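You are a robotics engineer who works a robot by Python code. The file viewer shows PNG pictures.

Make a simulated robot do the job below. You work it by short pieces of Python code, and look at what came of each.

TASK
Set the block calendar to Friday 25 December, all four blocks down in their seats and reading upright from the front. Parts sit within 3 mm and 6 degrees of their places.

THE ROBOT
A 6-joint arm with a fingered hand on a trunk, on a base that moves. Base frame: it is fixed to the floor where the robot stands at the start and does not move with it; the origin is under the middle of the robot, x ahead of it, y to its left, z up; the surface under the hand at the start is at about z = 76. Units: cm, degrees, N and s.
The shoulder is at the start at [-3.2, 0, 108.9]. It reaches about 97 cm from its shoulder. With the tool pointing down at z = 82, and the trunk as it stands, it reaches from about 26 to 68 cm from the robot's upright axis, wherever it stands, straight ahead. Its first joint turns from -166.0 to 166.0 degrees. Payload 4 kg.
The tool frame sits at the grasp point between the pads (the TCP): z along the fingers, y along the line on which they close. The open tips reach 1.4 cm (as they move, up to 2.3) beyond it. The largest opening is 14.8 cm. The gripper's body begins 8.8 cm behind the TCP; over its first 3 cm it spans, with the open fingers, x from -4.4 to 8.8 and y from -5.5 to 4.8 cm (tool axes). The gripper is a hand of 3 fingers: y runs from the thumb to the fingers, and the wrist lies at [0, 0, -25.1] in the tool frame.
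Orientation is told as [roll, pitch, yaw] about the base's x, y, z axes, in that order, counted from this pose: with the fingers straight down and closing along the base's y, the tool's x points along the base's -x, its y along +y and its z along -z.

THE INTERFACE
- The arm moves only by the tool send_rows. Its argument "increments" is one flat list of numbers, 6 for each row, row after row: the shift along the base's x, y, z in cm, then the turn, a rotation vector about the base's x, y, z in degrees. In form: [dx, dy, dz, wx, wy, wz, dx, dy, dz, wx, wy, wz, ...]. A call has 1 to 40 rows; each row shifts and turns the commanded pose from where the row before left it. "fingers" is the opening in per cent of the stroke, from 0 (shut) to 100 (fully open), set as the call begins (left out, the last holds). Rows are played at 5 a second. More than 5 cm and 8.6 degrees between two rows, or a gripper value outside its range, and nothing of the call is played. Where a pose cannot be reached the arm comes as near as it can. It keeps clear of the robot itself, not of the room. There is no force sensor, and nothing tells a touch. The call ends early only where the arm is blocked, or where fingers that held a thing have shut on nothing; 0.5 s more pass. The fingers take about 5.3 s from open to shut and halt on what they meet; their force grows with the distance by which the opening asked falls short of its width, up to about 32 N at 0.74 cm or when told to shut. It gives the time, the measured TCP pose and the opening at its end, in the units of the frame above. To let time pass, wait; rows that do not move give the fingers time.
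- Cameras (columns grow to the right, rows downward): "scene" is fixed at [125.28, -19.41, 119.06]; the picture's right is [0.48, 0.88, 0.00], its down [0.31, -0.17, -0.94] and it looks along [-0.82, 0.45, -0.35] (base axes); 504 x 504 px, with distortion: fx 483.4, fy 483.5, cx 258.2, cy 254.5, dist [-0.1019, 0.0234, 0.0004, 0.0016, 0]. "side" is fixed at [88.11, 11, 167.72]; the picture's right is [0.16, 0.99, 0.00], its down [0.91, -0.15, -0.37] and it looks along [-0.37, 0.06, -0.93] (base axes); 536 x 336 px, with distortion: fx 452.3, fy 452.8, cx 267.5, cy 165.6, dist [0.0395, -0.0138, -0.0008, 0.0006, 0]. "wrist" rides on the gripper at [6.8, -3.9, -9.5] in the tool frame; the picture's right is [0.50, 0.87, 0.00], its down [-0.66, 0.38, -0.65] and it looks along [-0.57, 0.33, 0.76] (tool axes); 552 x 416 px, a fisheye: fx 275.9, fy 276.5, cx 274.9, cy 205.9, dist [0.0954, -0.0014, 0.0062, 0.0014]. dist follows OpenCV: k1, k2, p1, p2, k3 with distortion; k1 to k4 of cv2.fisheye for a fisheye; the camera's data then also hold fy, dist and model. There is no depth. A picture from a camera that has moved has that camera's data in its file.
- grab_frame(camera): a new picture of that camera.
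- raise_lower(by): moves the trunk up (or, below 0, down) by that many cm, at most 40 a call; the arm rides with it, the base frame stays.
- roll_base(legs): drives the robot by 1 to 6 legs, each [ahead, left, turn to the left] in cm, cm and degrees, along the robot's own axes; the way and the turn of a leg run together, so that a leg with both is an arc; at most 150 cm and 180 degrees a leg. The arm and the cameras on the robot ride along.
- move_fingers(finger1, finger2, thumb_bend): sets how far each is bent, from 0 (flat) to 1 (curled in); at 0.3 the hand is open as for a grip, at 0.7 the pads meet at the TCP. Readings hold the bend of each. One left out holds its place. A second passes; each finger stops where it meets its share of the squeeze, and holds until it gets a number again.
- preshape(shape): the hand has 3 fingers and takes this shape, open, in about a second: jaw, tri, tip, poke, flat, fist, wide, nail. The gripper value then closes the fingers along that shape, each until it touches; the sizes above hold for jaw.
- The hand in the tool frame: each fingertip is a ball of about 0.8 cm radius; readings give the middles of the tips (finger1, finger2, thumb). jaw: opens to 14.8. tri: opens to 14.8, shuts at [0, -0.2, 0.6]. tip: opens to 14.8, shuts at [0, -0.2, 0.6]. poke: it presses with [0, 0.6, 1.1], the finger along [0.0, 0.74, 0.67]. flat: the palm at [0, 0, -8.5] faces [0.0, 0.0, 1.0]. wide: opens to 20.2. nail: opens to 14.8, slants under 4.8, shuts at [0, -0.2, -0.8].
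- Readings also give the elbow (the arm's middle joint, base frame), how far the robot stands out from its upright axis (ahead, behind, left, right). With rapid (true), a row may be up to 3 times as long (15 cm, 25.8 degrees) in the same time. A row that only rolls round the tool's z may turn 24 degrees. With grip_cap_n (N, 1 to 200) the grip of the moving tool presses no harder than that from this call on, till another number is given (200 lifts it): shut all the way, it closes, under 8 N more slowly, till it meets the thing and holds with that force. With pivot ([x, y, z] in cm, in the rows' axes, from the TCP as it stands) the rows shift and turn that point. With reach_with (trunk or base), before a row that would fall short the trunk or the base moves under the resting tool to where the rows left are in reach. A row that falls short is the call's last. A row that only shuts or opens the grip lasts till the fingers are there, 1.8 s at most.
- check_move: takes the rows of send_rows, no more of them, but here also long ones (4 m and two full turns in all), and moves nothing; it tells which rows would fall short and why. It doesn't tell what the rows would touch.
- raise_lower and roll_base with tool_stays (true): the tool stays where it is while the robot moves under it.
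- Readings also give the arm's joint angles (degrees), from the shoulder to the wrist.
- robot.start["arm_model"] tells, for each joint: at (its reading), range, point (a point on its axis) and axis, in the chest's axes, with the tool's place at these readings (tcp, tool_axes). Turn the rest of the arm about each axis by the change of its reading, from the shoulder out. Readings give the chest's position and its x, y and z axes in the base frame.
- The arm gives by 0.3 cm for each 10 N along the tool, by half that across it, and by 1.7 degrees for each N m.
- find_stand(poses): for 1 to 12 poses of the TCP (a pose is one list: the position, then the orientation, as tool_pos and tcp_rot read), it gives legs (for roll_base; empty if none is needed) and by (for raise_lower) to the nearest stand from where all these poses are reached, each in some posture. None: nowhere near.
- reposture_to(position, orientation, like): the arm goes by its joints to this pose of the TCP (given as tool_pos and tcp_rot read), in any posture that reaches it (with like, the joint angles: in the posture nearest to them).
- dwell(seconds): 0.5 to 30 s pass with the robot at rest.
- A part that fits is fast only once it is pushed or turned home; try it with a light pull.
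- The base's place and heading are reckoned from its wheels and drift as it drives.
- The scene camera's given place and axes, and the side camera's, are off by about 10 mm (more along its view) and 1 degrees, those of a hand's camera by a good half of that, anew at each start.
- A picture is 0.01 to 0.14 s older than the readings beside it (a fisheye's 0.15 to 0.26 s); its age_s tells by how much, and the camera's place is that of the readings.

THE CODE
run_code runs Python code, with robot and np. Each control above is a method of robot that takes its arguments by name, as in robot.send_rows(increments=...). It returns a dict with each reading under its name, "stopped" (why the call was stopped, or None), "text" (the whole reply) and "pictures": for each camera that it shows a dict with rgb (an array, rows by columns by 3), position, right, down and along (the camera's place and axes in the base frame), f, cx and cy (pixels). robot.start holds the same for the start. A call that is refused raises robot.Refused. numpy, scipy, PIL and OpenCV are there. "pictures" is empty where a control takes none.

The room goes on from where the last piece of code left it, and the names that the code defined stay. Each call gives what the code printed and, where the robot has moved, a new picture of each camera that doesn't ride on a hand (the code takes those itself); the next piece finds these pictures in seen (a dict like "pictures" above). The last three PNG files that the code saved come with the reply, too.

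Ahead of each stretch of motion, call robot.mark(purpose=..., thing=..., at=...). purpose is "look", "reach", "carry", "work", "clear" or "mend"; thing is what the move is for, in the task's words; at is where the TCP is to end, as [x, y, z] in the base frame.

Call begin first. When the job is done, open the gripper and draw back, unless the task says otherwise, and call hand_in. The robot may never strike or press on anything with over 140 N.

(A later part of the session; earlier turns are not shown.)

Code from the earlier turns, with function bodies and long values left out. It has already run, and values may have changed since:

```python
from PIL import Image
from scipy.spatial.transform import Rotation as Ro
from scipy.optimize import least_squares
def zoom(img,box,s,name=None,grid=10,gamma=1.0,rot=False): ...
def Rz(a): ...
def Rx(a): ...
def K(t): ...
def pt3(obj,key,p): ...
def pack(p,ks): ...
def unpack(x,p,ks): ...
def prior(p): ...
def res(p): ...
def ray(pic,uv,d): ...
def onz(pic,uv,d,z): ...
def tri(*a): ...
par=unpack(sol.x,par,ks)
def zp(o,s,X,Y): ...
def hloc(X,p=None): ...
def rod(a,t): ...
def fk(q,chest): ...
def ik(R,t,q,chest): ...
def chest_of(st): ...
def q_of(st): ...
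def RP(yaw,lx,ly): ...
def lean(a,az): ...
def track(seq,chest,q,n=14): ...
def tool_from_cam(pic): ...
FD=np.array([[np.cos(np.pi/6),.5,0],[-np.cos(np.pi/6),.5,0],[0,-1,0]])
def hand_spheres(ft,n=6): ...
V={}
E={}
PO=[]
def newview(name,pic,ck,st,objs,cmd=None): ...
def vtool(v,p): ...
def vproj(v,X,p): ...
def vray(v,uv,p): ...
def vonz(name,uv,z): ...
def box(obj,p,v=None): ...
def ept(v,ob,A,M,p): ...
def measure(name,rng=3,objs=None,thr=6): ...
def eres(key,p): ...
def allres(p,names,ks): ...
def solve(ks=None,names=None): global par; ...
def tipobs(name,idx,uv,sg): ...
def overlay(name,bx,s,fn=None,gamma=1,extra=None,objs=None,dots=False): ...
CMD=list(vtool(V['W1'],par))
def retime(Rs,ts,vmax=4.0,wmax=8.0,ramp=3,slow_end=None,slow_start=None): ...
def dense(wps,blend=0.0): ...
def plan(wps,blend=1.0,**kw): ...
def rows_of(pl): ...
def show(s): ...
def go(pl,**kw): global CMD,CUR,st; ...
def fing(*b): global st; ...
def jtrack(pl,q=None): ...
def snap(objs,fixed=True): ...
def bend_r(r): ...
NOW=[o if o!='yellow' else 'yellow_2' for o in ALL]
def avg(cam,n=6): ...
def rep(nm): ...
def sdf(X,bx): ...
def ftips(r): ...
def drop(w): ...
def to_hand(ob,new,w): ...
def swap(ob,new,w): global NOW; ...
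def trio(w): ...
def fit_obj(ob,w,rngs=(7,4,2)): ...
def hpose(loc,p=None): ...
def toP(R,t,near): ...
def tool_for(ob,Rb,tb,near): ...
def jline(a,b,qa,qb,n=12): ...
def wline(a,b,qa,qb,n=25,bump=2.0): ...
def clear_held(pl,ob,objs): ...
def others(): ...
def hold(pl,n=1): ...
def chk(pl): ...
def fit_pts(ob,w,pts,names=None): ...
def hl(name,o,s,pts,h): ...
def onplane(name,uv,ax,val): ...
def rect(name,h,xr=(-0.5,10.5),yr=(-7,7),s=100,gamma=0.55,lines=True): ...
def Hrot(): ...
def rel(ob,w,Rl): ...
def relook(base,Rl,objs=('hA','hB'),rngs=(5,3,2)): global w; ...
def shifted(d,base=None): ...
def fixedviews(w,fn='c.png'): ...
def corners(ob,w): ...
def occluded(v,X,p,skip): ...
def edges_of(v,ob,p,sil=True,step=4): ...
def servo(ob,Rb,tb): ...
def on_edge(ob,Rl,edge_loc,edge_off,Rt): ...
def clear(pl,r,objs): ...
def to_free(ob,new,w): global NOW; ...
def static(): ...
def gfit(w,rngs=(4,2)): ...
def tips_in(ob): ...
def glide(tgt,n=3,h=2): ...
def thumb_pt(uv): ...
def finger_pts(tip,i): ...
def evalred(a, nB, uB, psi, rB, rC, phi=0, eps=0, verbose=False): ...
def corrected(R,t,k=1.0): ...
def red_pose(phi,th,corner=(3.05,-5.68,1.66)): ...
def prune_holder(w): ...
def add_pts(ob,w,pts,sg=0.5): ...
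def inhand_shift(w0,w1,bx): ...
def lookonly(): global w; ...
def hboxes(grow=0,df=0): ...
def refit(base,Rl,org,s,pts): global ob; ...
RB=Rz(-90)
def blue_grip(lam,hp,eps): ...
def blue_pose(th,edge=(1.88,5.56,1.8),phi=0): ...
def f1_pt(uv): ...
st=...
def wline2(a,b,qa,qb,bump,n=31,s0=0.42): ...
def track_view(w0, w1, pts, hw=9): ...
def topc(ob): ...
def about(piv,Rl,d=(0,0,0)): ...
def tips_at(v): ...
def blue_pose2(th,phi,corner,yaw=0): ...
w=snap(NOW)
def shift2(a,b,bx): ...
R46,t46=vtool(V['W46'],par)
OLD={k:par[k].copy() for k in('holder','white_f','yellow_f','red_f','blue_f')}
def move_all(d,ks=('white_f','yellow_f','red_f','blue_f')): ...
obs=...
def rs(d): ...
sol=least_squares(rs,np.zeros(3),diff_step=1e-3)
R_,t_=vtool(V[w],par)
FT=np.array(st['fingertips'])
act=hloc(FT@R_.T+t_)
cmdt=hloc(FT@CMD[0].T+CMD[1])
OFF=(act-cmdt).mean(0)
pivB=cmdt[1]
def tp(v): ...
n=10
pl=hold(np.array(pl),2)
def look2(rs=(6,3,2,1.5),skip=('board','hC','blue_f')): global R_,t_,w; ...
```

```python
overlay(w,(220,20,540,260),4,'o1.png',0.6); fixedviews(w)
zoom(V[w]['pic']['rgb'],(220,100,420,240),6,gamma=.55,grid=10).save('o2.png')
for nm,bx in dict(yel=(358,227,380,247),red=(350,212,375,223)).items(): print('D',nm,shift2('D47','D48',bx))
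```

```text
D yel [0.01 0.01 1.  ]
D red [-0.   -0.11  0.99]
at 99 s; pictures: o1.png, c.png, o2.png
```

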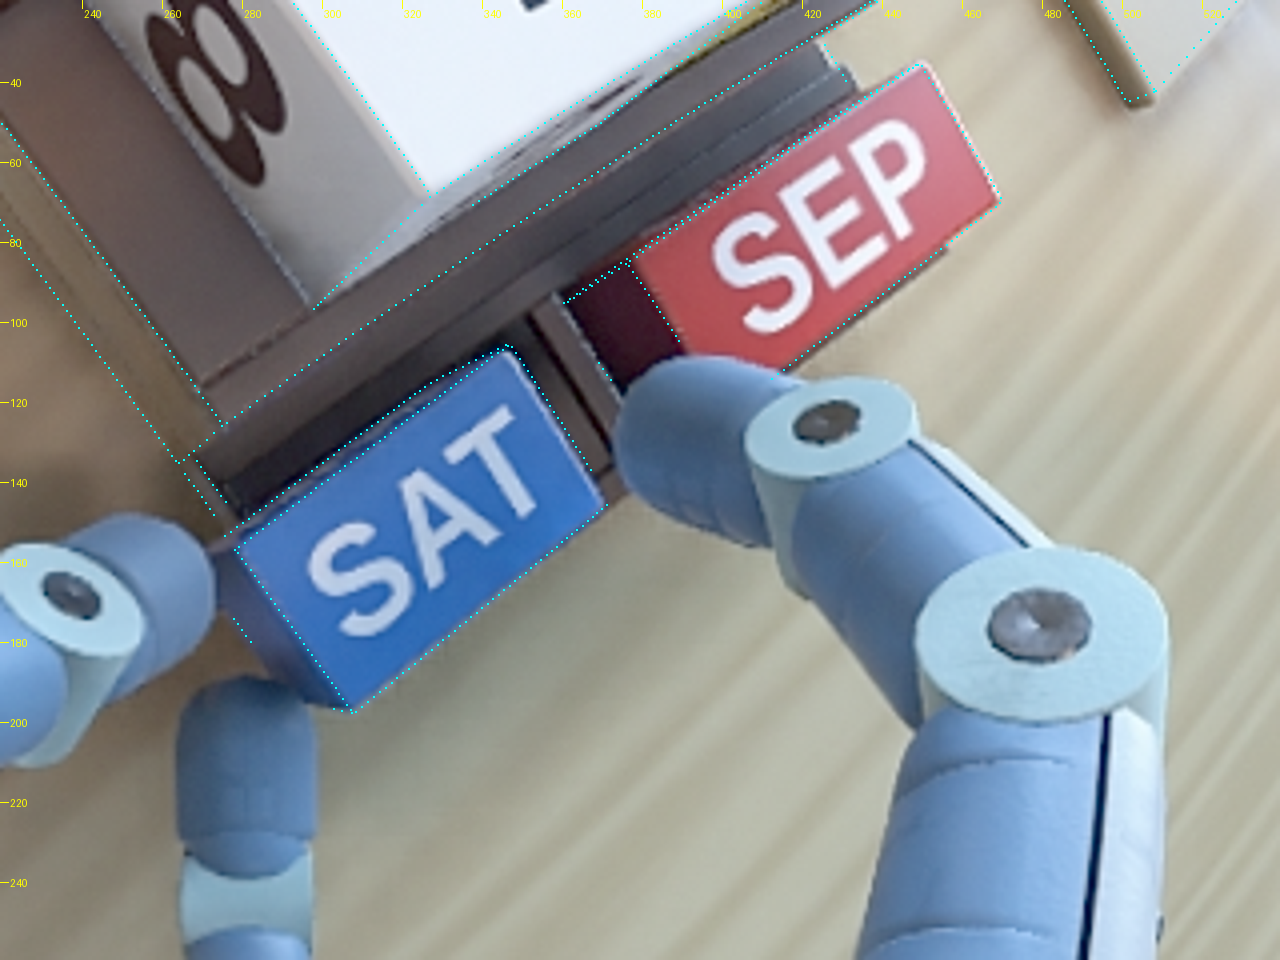

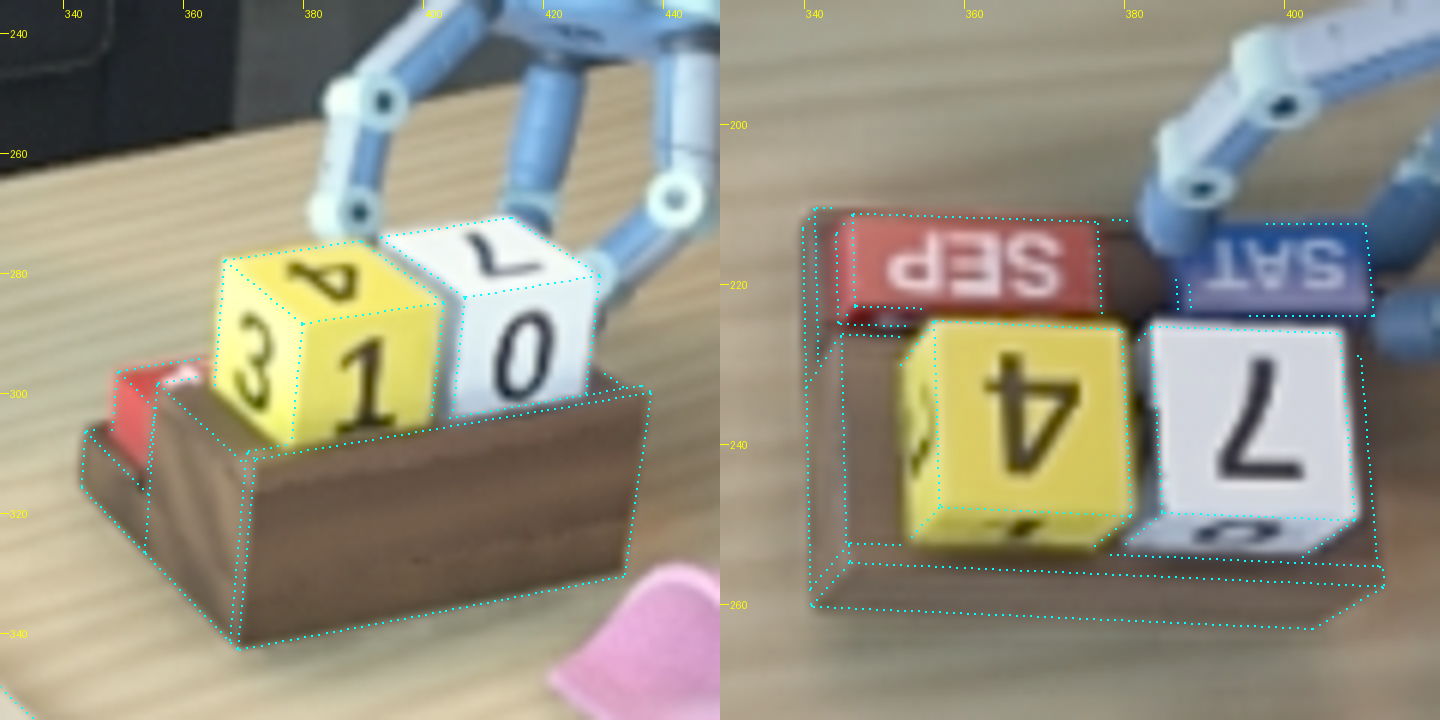

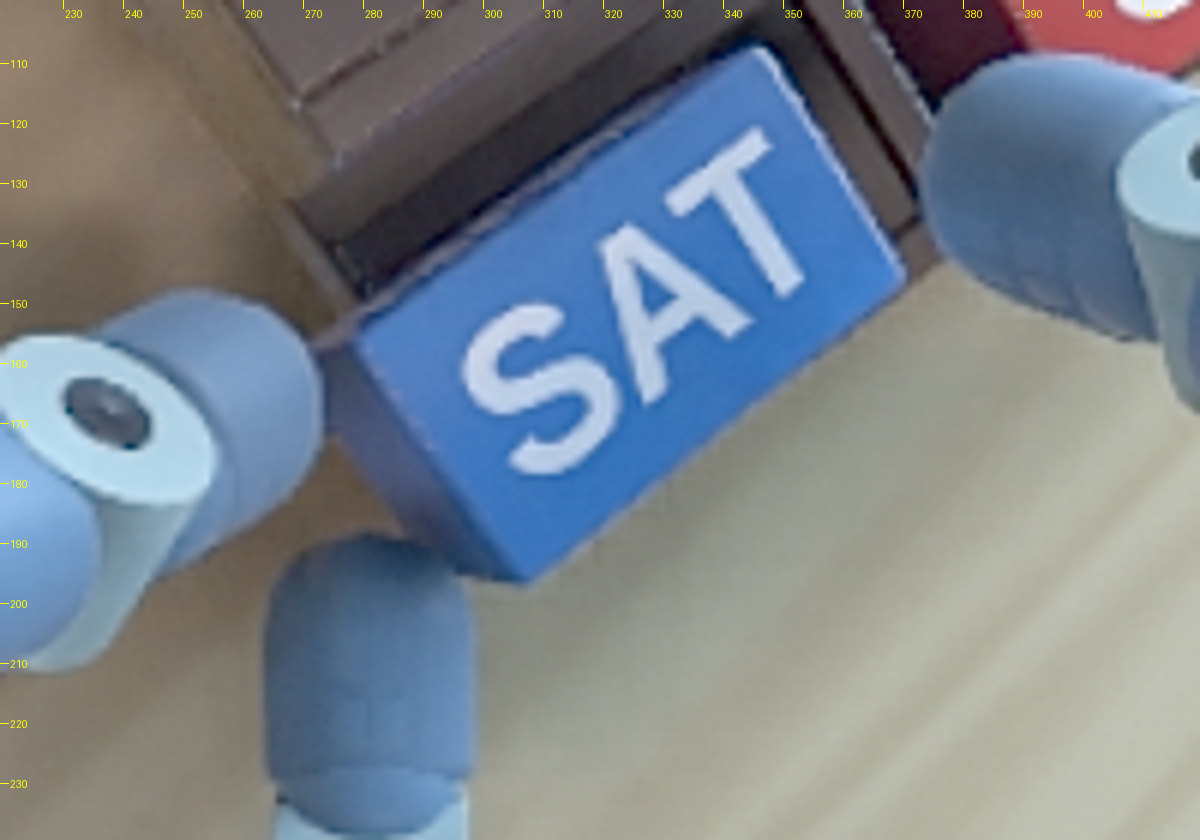

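```python
ds=[(-0.06,-0.08,0.15),(-0.1,-0.3,0.22),(-0.1,-0.62,0.22),(-0.1,-0.95,0.22),(-0.1,-1.25,0.2),(-0.1,-1.48,0.18),(-0.1,-1.62,0.17)]
pl=hold(np.array([shifted(d) for d in ds]),2)
print(clear(pl,[5.55,1.35,1.35],['white_f','yellow_f','red_f']))
robot.mark(purpose='work',thing='weekday block (FRI): slide it into its seat',at=[float(x) for x in pl[-1,:3]])
go(pl); par['blue_f'][:3]+=Hrot()@[0,-1.4,-0.1]; look2()
overlay(w,(220,20,540,260),4,'o1.png',0.6); fixedviews(w)
zoom(V[w]['pic']['rgb'],(220,100,420,240),6,gamma=.55,grid=10).save('o2.png')
for nm,bx in dict(yel=(358,227,380,247),red=(350,212,370,223)).items(): print('D',nm,shift2('D48','D'+w[1:],bx))
```

```text
{'white_f': 1.81, 'yellow_f': 3.11, 'red_f': 1.44, 'table': 2.92, 'holder': 0.5}
{'t': 101.2, 'tool_pos': [69.46, 41.78, 80.81], 'tcp_rot': [-9.8, 29.6, 102.2], 'finger_gap': 4.87, 'bend': [0.44, 0.67, 0.67], 'fingertips': [[4.82, 2.84, 0.53], [-1.21, 0.67, 0.61], [0.02, -1.45, 0.62]], 'joint angles': [-37.8, 54.5, 0.0, 71.6, 136.3, -59.2, 50.0], 'chest position': [10.61, 14.29, 109.38], 'stopped': None}
rows 9 err [-0.08 -0.2  -0.12] [ 0.16 -0.18 -0.04]
d [ 0.19  0.2   0.23  0.8  -0.04 -0.3 ] err [ 0.09 -0.1   0.13]
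W49 {'white_f': '45 -0.14/0.29', 'yellow_f': '11 -0.01/0.12', 'red_f': '43 0.20/0.26', 'hB': '21 0.21/0.21'}
tips [[1.04 0.65 6.5 ]
 [0.82 6.48 3.85]
 [3.1  6.5  4.75]]
D yel [-0. -0.  1.]
D red [-0.03 -0.01  1.  ]
at 101 s; pictures: scene, side, o1.png, c.png, o2.png
```

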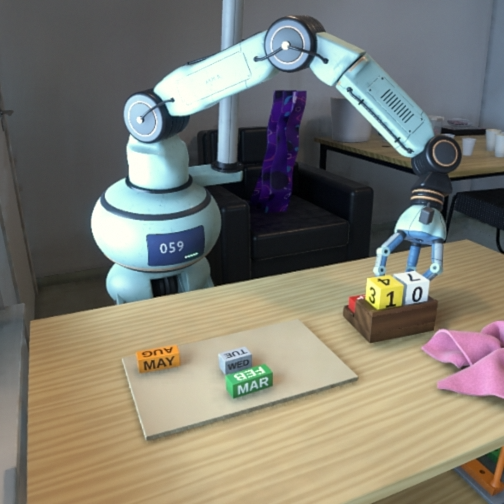

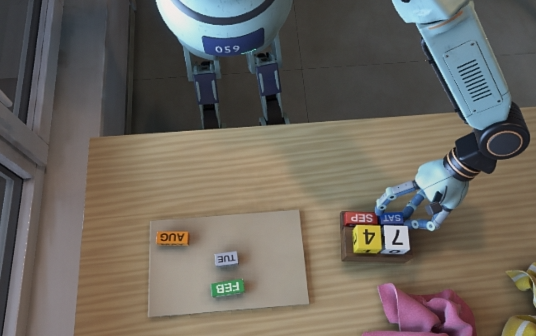

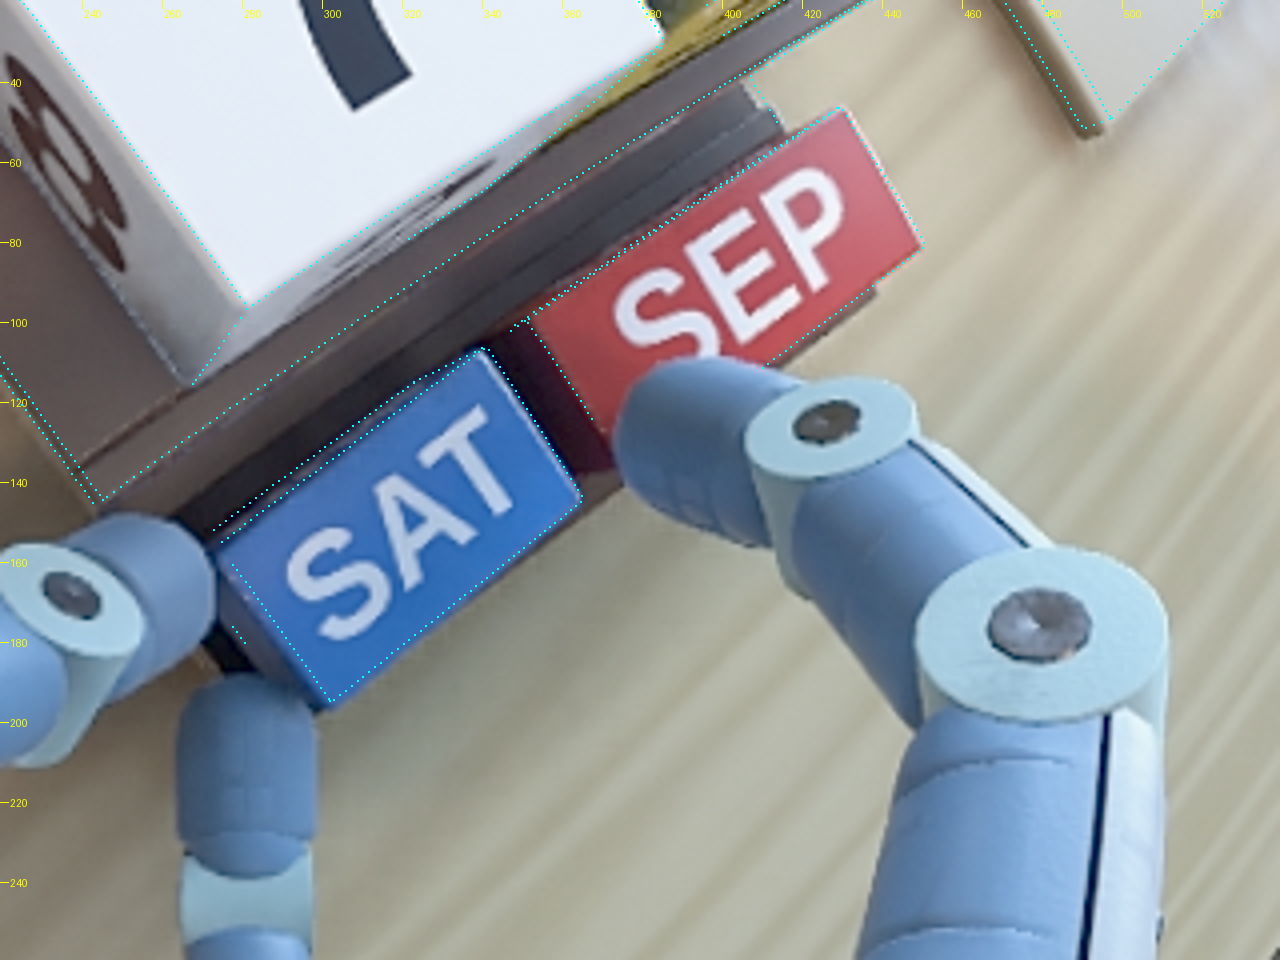

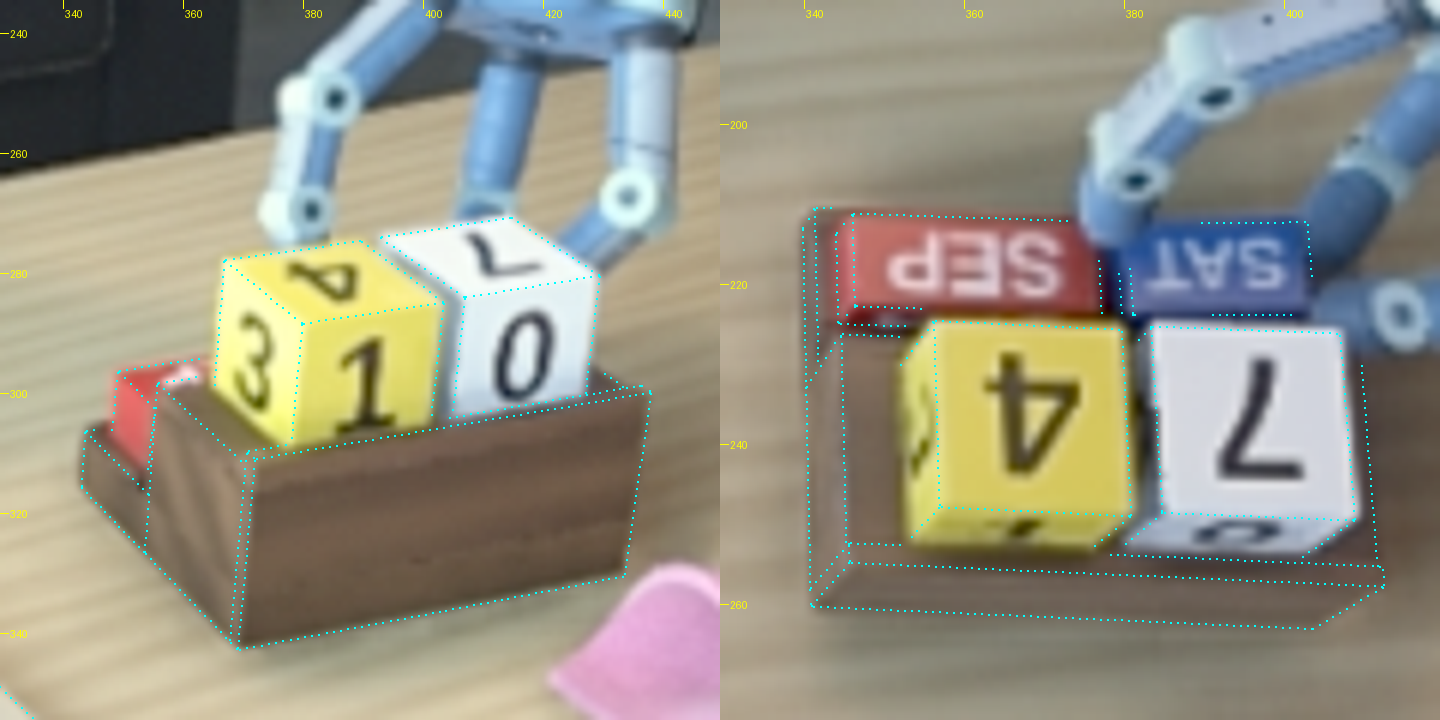

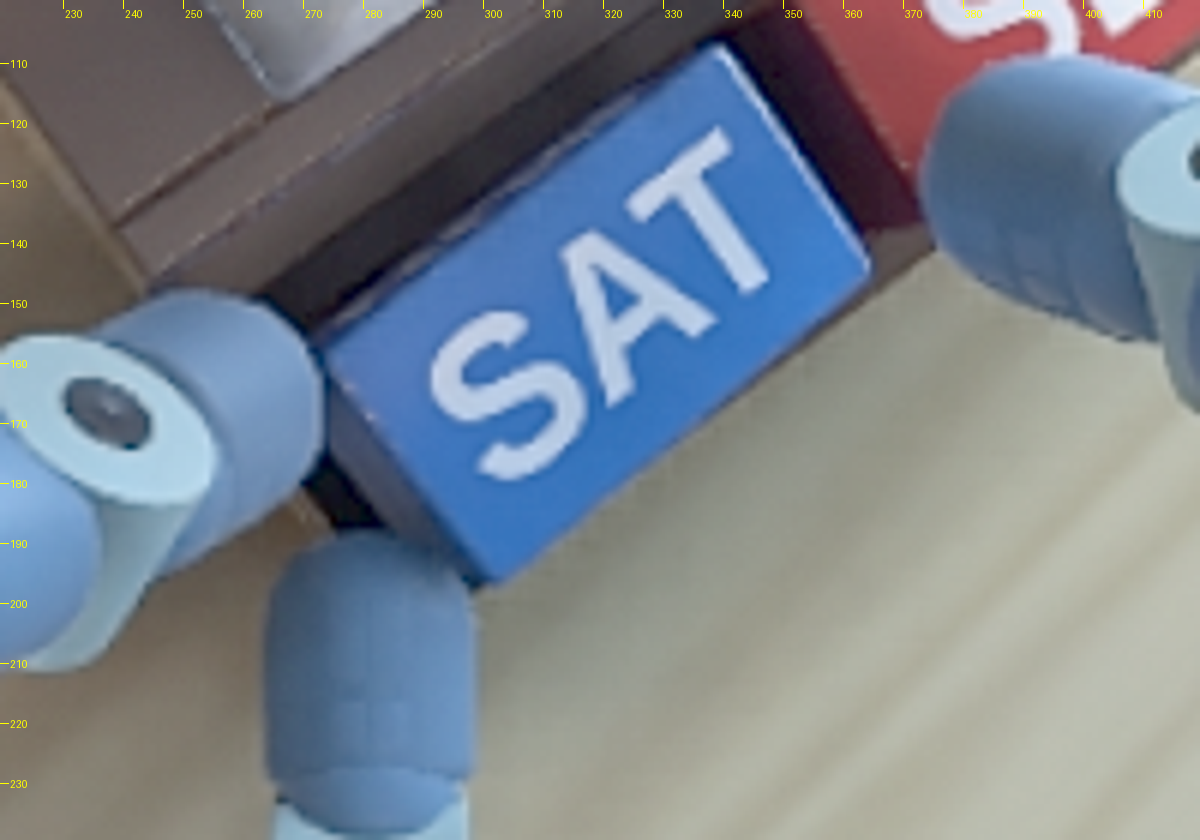

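```python
def auto_pts(ob,w,uvs):
    R,t,h=box(ob,par,V[w]); ks=[a+b+c for a in '+-' for b in '+-' for c in '+-']; X=np.array([K(k) for k in ks])*h@R.T+t; P=vproj(V[w],X,par); top=X[:,2]>t[2]
    return [(ks[np.argmin(np.linalg.norm(P-np.array(u),axis=1)+1e3*(top!=tp_))],u) for u,tp_ in uvs]
# the wrist view: keep the offset near that of the view before
print(par['dW48'],par['dW49'])
P49=auto_pts('blue_f',w,[(zp((220,100),6,x,y),tp_) for x,y,tp_ in [(719,42,True),(872,270,True),(493,589,True),(325,354,True)]])
fit_pts('blue_f',w,P49); print(corners('blue_f',w)); rel('blue_f',w,RB)
add_pts('blue_f',w,P49); fit_obj('blue_f',w,(1.5,1.5)); PO.pop(); print(corners('blue_f',w)); rel('blue_f',w,RB)
overlay(w,(240,90,400,220),8,'o1.png',0.45)
rect(w,2.18,(-0.5,4.5),(-5,9),gamma=.45).save('o2.png'); rect('W48',2.18,(-0.5,4.5),(-5,9),gamma=.45).save('o3.png')
```

```text
[ 0.11 -0.02 -0.04  0.04 -0.02 -0.57] [ 0.19  0.2   0.23  0.8  -0.04 -0.3 ]
[[0.64 5.79 2.39]
 [0.8  1.47 1.84]
 [3.   5.87 2.45]
 [3.17 1.55 1.9 ]]
blue_f centre [1.88 3.52 3.32] bottom centre [1.9  3.67 2.15] rot [ 7.28 -1.34  2.07]
blue_f [69.33 39.37 79.46] [ -0.44   7.16 -99.83] par [ 69.33  39.37  79.46   5.92   5.63 -99.66] sd [0.02 0.02 0.07 0.89 0.87 0.26]
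[[0.57 5.79 2.56]
 [0.73 1.46 2.02]
 [2.94 5.88 2.55]
 [3.09 1.55 2.  ]]
blue_f centre [1.85 3.52 3.46] bottom centre [1.83 3.67 2.28] rot [7.15 0.57 2.13]
at 101 s; pictures: o1.png, o2.png, o3.png
```

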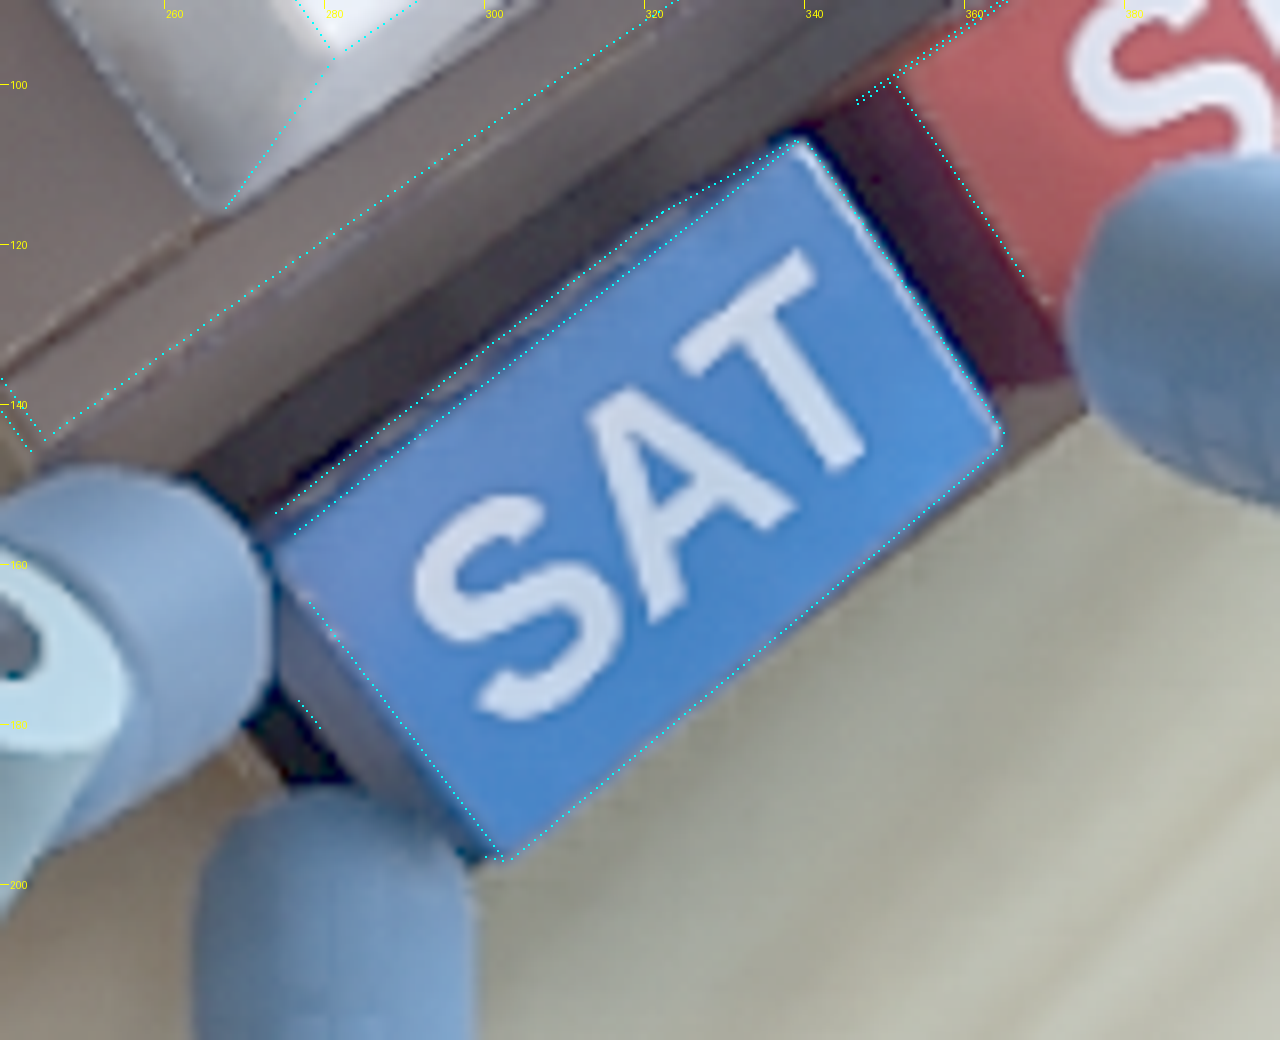

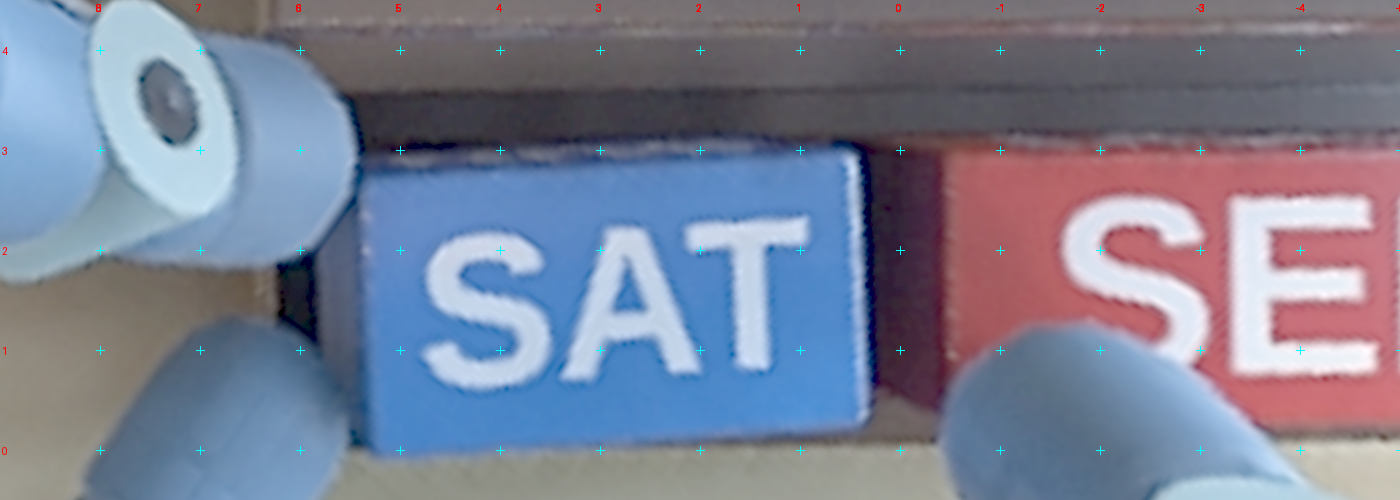

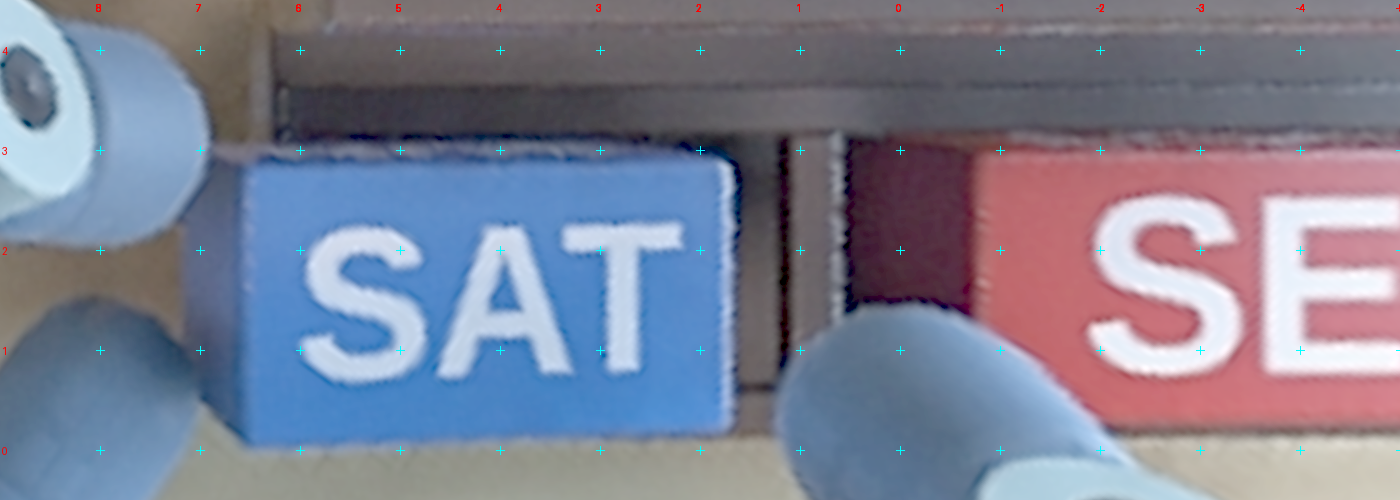

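```python
ds=[(0.05,-0.12,-0.04),(0.1,-0.24,-0.1),(0.12,-0.3,-0.14)]
pl=hold(np.array([shifted(d) for d in ds]),2)
robot.mark(purpose='work',thing='weekday block (FRI): slide it into its seat',at=[float(x) for x in pl[-1,:3]])
go(pl); par['blue_f'][:3]+=Hrot()@[0.03,-.28,-0.1]; look2()
overlay(w,(220,20,540,260),4,'o1.png',0.6)
zoom(V[w]['pic']['rgb'],(240,90,400,220),8,gamma=.5,grid=10).save('o2.png'); rect(w,2.18,(-0.5,4.5),(-5,9),gamma=.45).save('o3.png')
for nm,bx in dict(yel=(358,227,380,247),red=(350,212,370,223)).items(): print('D',nm,shift2('D49','D'+w[1:],bx))
```

```text
{'t': 102.7, 'tool_pos': [69.79, 41.61, 80.57], 'tcp_rot': [-9.8, 29.6, 102.2], 'finger_gap': 4.9, 'bend': [0.44, 0.67, 0.67], 'fingertips': [[4.82, 2.84, 0.53], [-1.08, 0.87, 0.49], [0.02, -1.45, 0.62]], 'joint angles': [-37.6, 54.6, 0.0, 71.7, 136.1, -58.9, 50.1], 'chest position': [10.62, 14.3, 109.38], 'stopped': None}
rows 5 err [ 0.2  -0.06 -0.22] [ 0.16 -0.18 -0.04]
d [ 0.13  0.17  0.04 -0.06 -0.06 -1.33] err [ 0.23  0.06 -0.26]
W50 {'white_f': '53 0.08/0.32', 'yellow_f': '7 -0.33/0.33', 'red_f': '37 0.45/0.48', 'hB': '15 0.39/0.39'}
tips [[1.16 0.57 6.04]
 [0.89 6.21 3.45]
 [3.33 6.35 4.22]]
D yel [-0.84  0.08  0.99]
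D red [-1.16  0.16  0.96]
at 103 s; pictures: scene, side, o1.png, o2.png, o3.png
```

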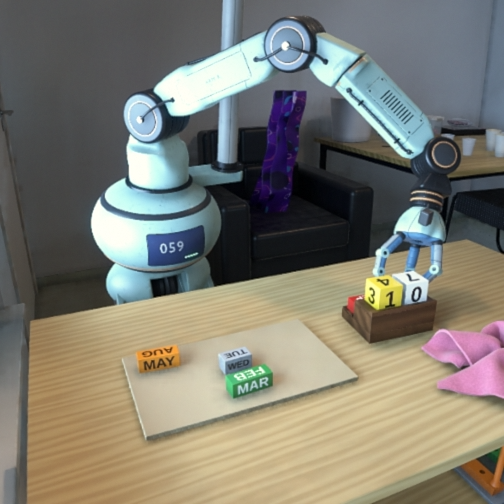

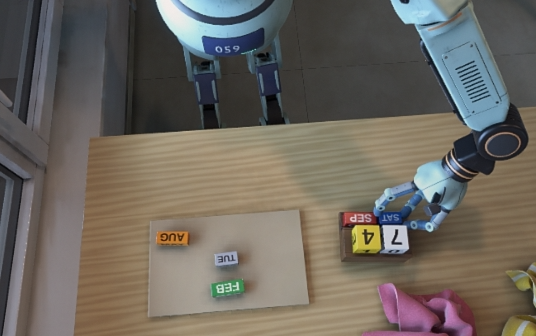

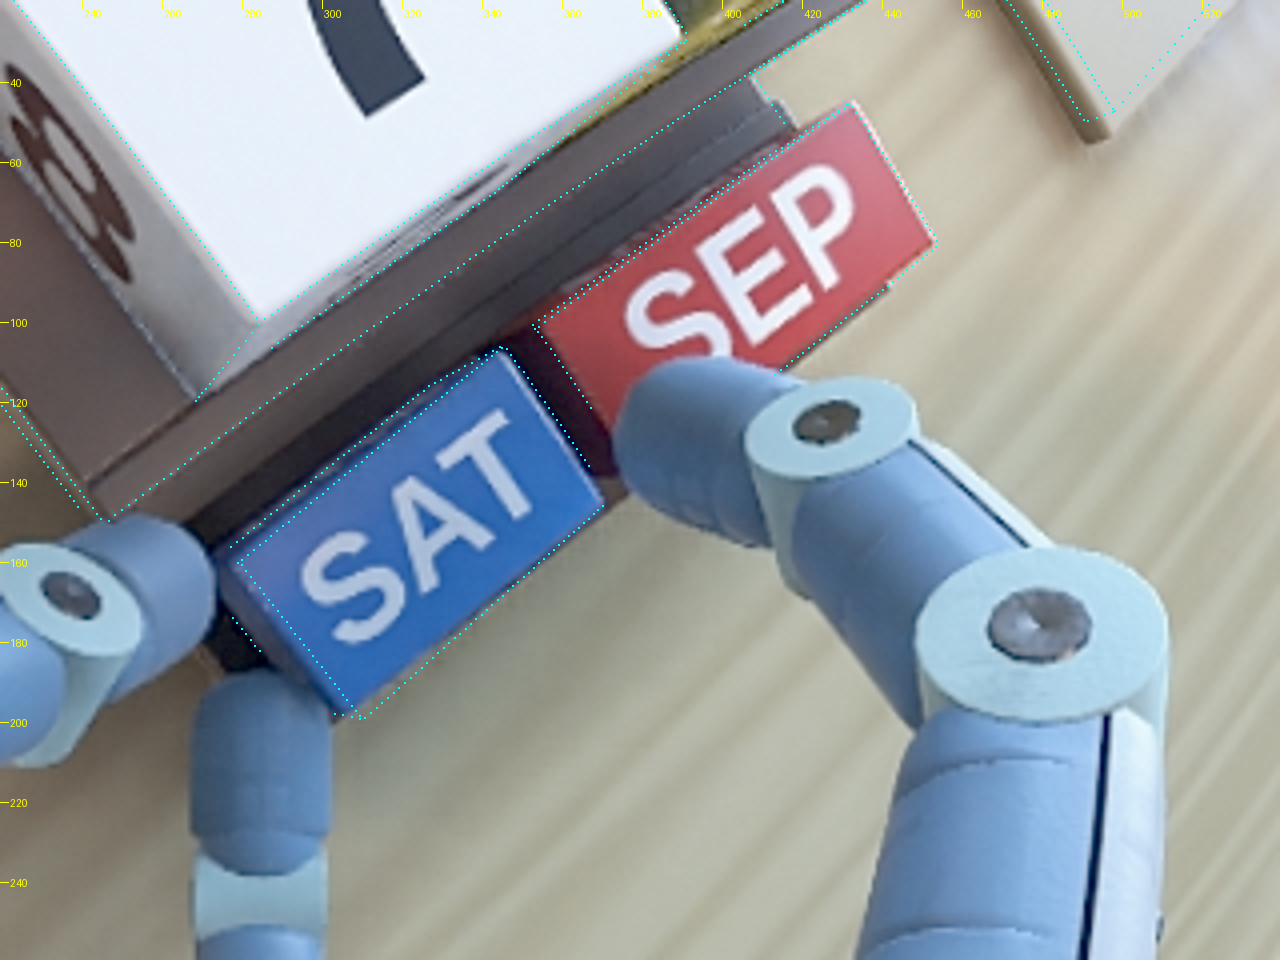

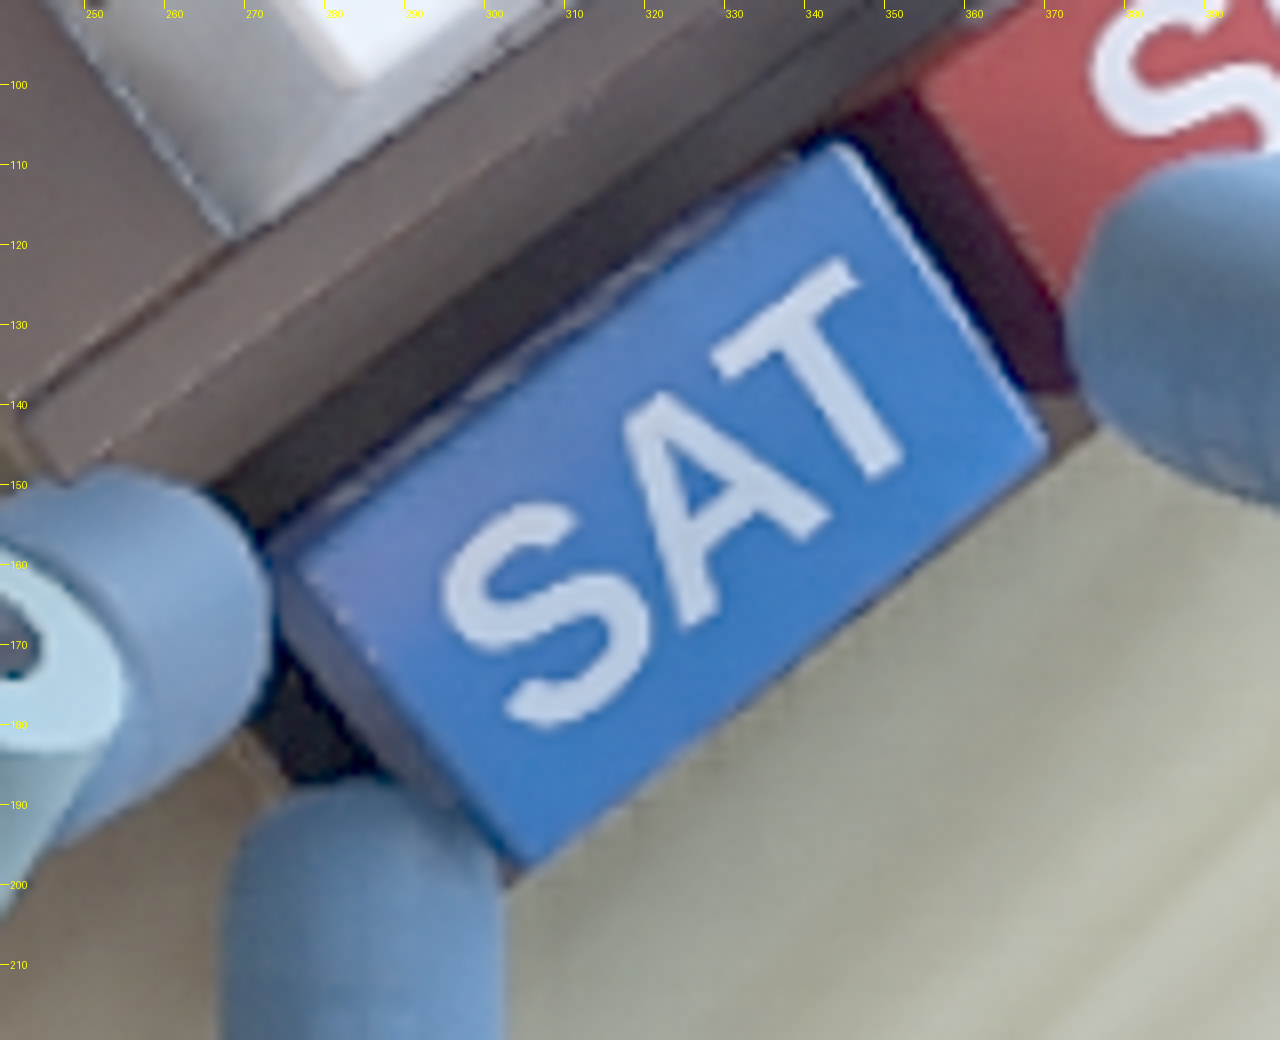

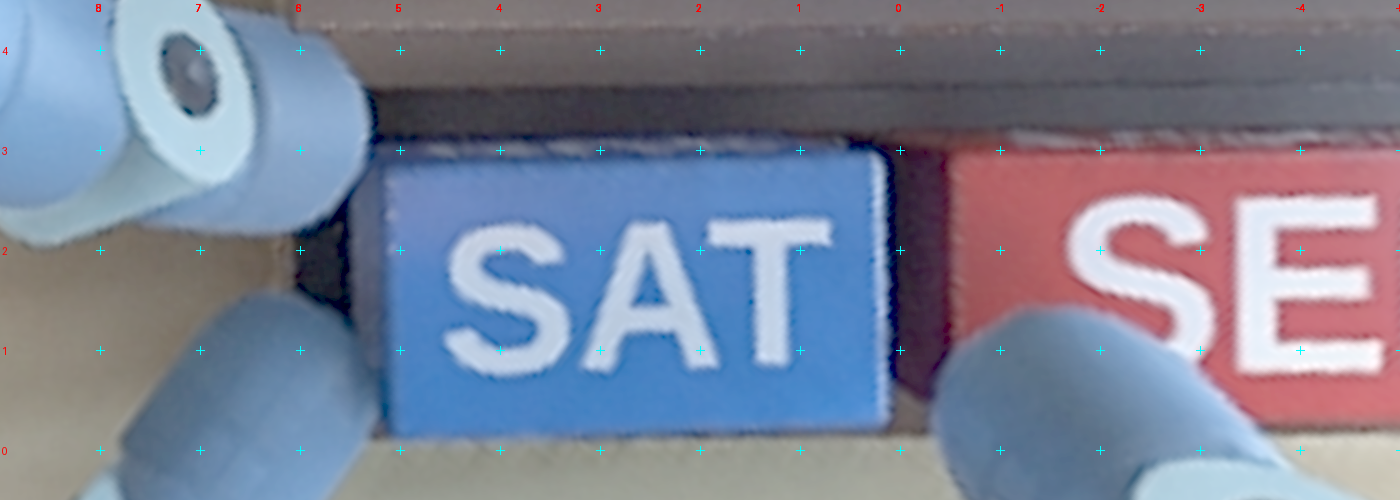

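```python
def track_holder(a,b):
    global OLD,obs
    OLD={k:par[k].copy() for k in('holder','white_f','yellow_f','red_f','blue_f')}
    L=[('D',(6.9,-2.5,9.4),(358,228,379,246)),('D',(6.9,2.5,9.4),(386,228,406,246)),('D',(9.5,-6,3),(338,245,360,266)),('S',(9.1,-3,7.5),(366,288,402,310)),('S',(9.1,2.5,7.5),(408,286,426,302)),('S',(9.8,-6.2,2),(355,315,385,345)),('S',(9.8,6.2,2),(420,305,442,336))]
    obs=[(c+a,l,shift2(c+a,c+b,bx)[:2]) for c,l,bx in L]
    sol=least_squares(rs,np.zeros(3),diff_step=1e-3); print('holder moved',sol.x,sol.fun); move_all(sol.x)
track_holder('49','50')
par['d'+w]=par['dW48'].copy()
for r in(5,3,2,1.5): measure(w,r,['white_f','yellow_f','red_f','hA','hB']); prune_holder(w); solve(['d'+w],[w])
print(par['d'+w]); rep(w); R_,t_=vtool(V[w],par); print('tips',hloc(np.array(st['fingertips'])@R_.T+t_))
P50=auto_pts('blue_f',w,[(zp((240,90),8,x,y),tp_) for x,y,tp_ in [(843,136,True),(1052,447,True),(527,873,True),(297,571,True)]])
fit_pts('blue_f',w,P50); print(corners('blue_f',w)); rel('blue_f',w,RB)
add_pts('blue_f',w,P50); fit_obj('blue_f',w,(1.5,1.5)); PO.pop(); print(corners('blue_f',w)); rel('blue_f',w,RB)
overlay(w,(240,90,400,220),8,'o1.png',0.45)
im=Image.new('RGB',(1104,416)); im.paste(Image.fromarray(V['W49']['pic']['rgb']),(0,0)); im.paste(Image.fromarray(V[w]['pic']['rgb']),(552,0)); im.resize((1656,624)).save('o2.png')
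print(st['text'])
```

```text
holder moved [-0.   -0.2   0.44] [ 0.02 -0.03  0.12  0.14  0.02  0.12 -0.02 -0.12  0.06  0.06 -0.06 -0.07 -0.2  -0.07]
[ 0.05  0.    0.04 -0.05 -0.04 -0.89]
W50 {'white_f': '52 0.08/0.34', 'yellow_f': '7 -0.30/0.30', 'red_f': '38 0.43/0.50', 'hB': '15 0.41/0.41'}
tips [[1.16 0.57 6.04]
 [0.89 6.21 3.45]
 [3.33 6.35 4.22]]
[[0.7  5.45 2.02]
 [0.81 1.1  1.77]
 [3.07 5.51 2.06]
 [3.17 1.16 1.81]]
blue_f centre [1.92 3.24 3.1 ] bottom centre [1.94 3.3  1.92] rot [ 3.31 -1.03  1.37]
blue_f [69.25 38.89 79.14] [  -0.25    3.03 -100.43] par [  69.25   38.89   79.14    2.47    2.43 -100.4 ] sd [0.01 0.02 0.05 0.75 0.76 0.32]
[[0.67 5.44 2.08]
 [0.75 1.09 1.85]
 [3.04 5.49 2.07]
 [3.12 1.14 1.84]]
blue_f centre [1.9  3.23 3.14] bottom centre [1.89 3.29 1.96] rot [3.03 0.27 1.07]
t: 102.7
tool_pos: [69.79, 41.61, 80.57]
tcp_rot: [-9.8, 29.6, 102.2]
finger_gap: 4.9
shape: fingers
bend: [0.44, 0.67, 0.67]
fingertips: [[4.82, 2.84, 0.53], [-1.08, 0.87, 0.49], [0.02, -1.45, 0.62]]
joint angles: [-37.6, 54.6, 0.0, 71.7, 136.1, -58.9, 50.1]
elbow: [42.11, 34.29, 122.97]
joints allow a turn about the tool's z of: [120.0, -220.0]
trunk travel left (down, up): [-24.1, 7.6]
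robot x, y, heading: [16.75, 14.22, -0.2]
stands out: [57.6, 29.7, 44.5, 26.0]
chest position: [10.62, 14.3, 109.38]
chest axes: [[0.9871, -0.0009, -0.1599], [0.0009, 1.0, -0.0001], [0.1599, 0.0, 0.9871]]
at 103 s; pictures: o1.png, o2.png
```

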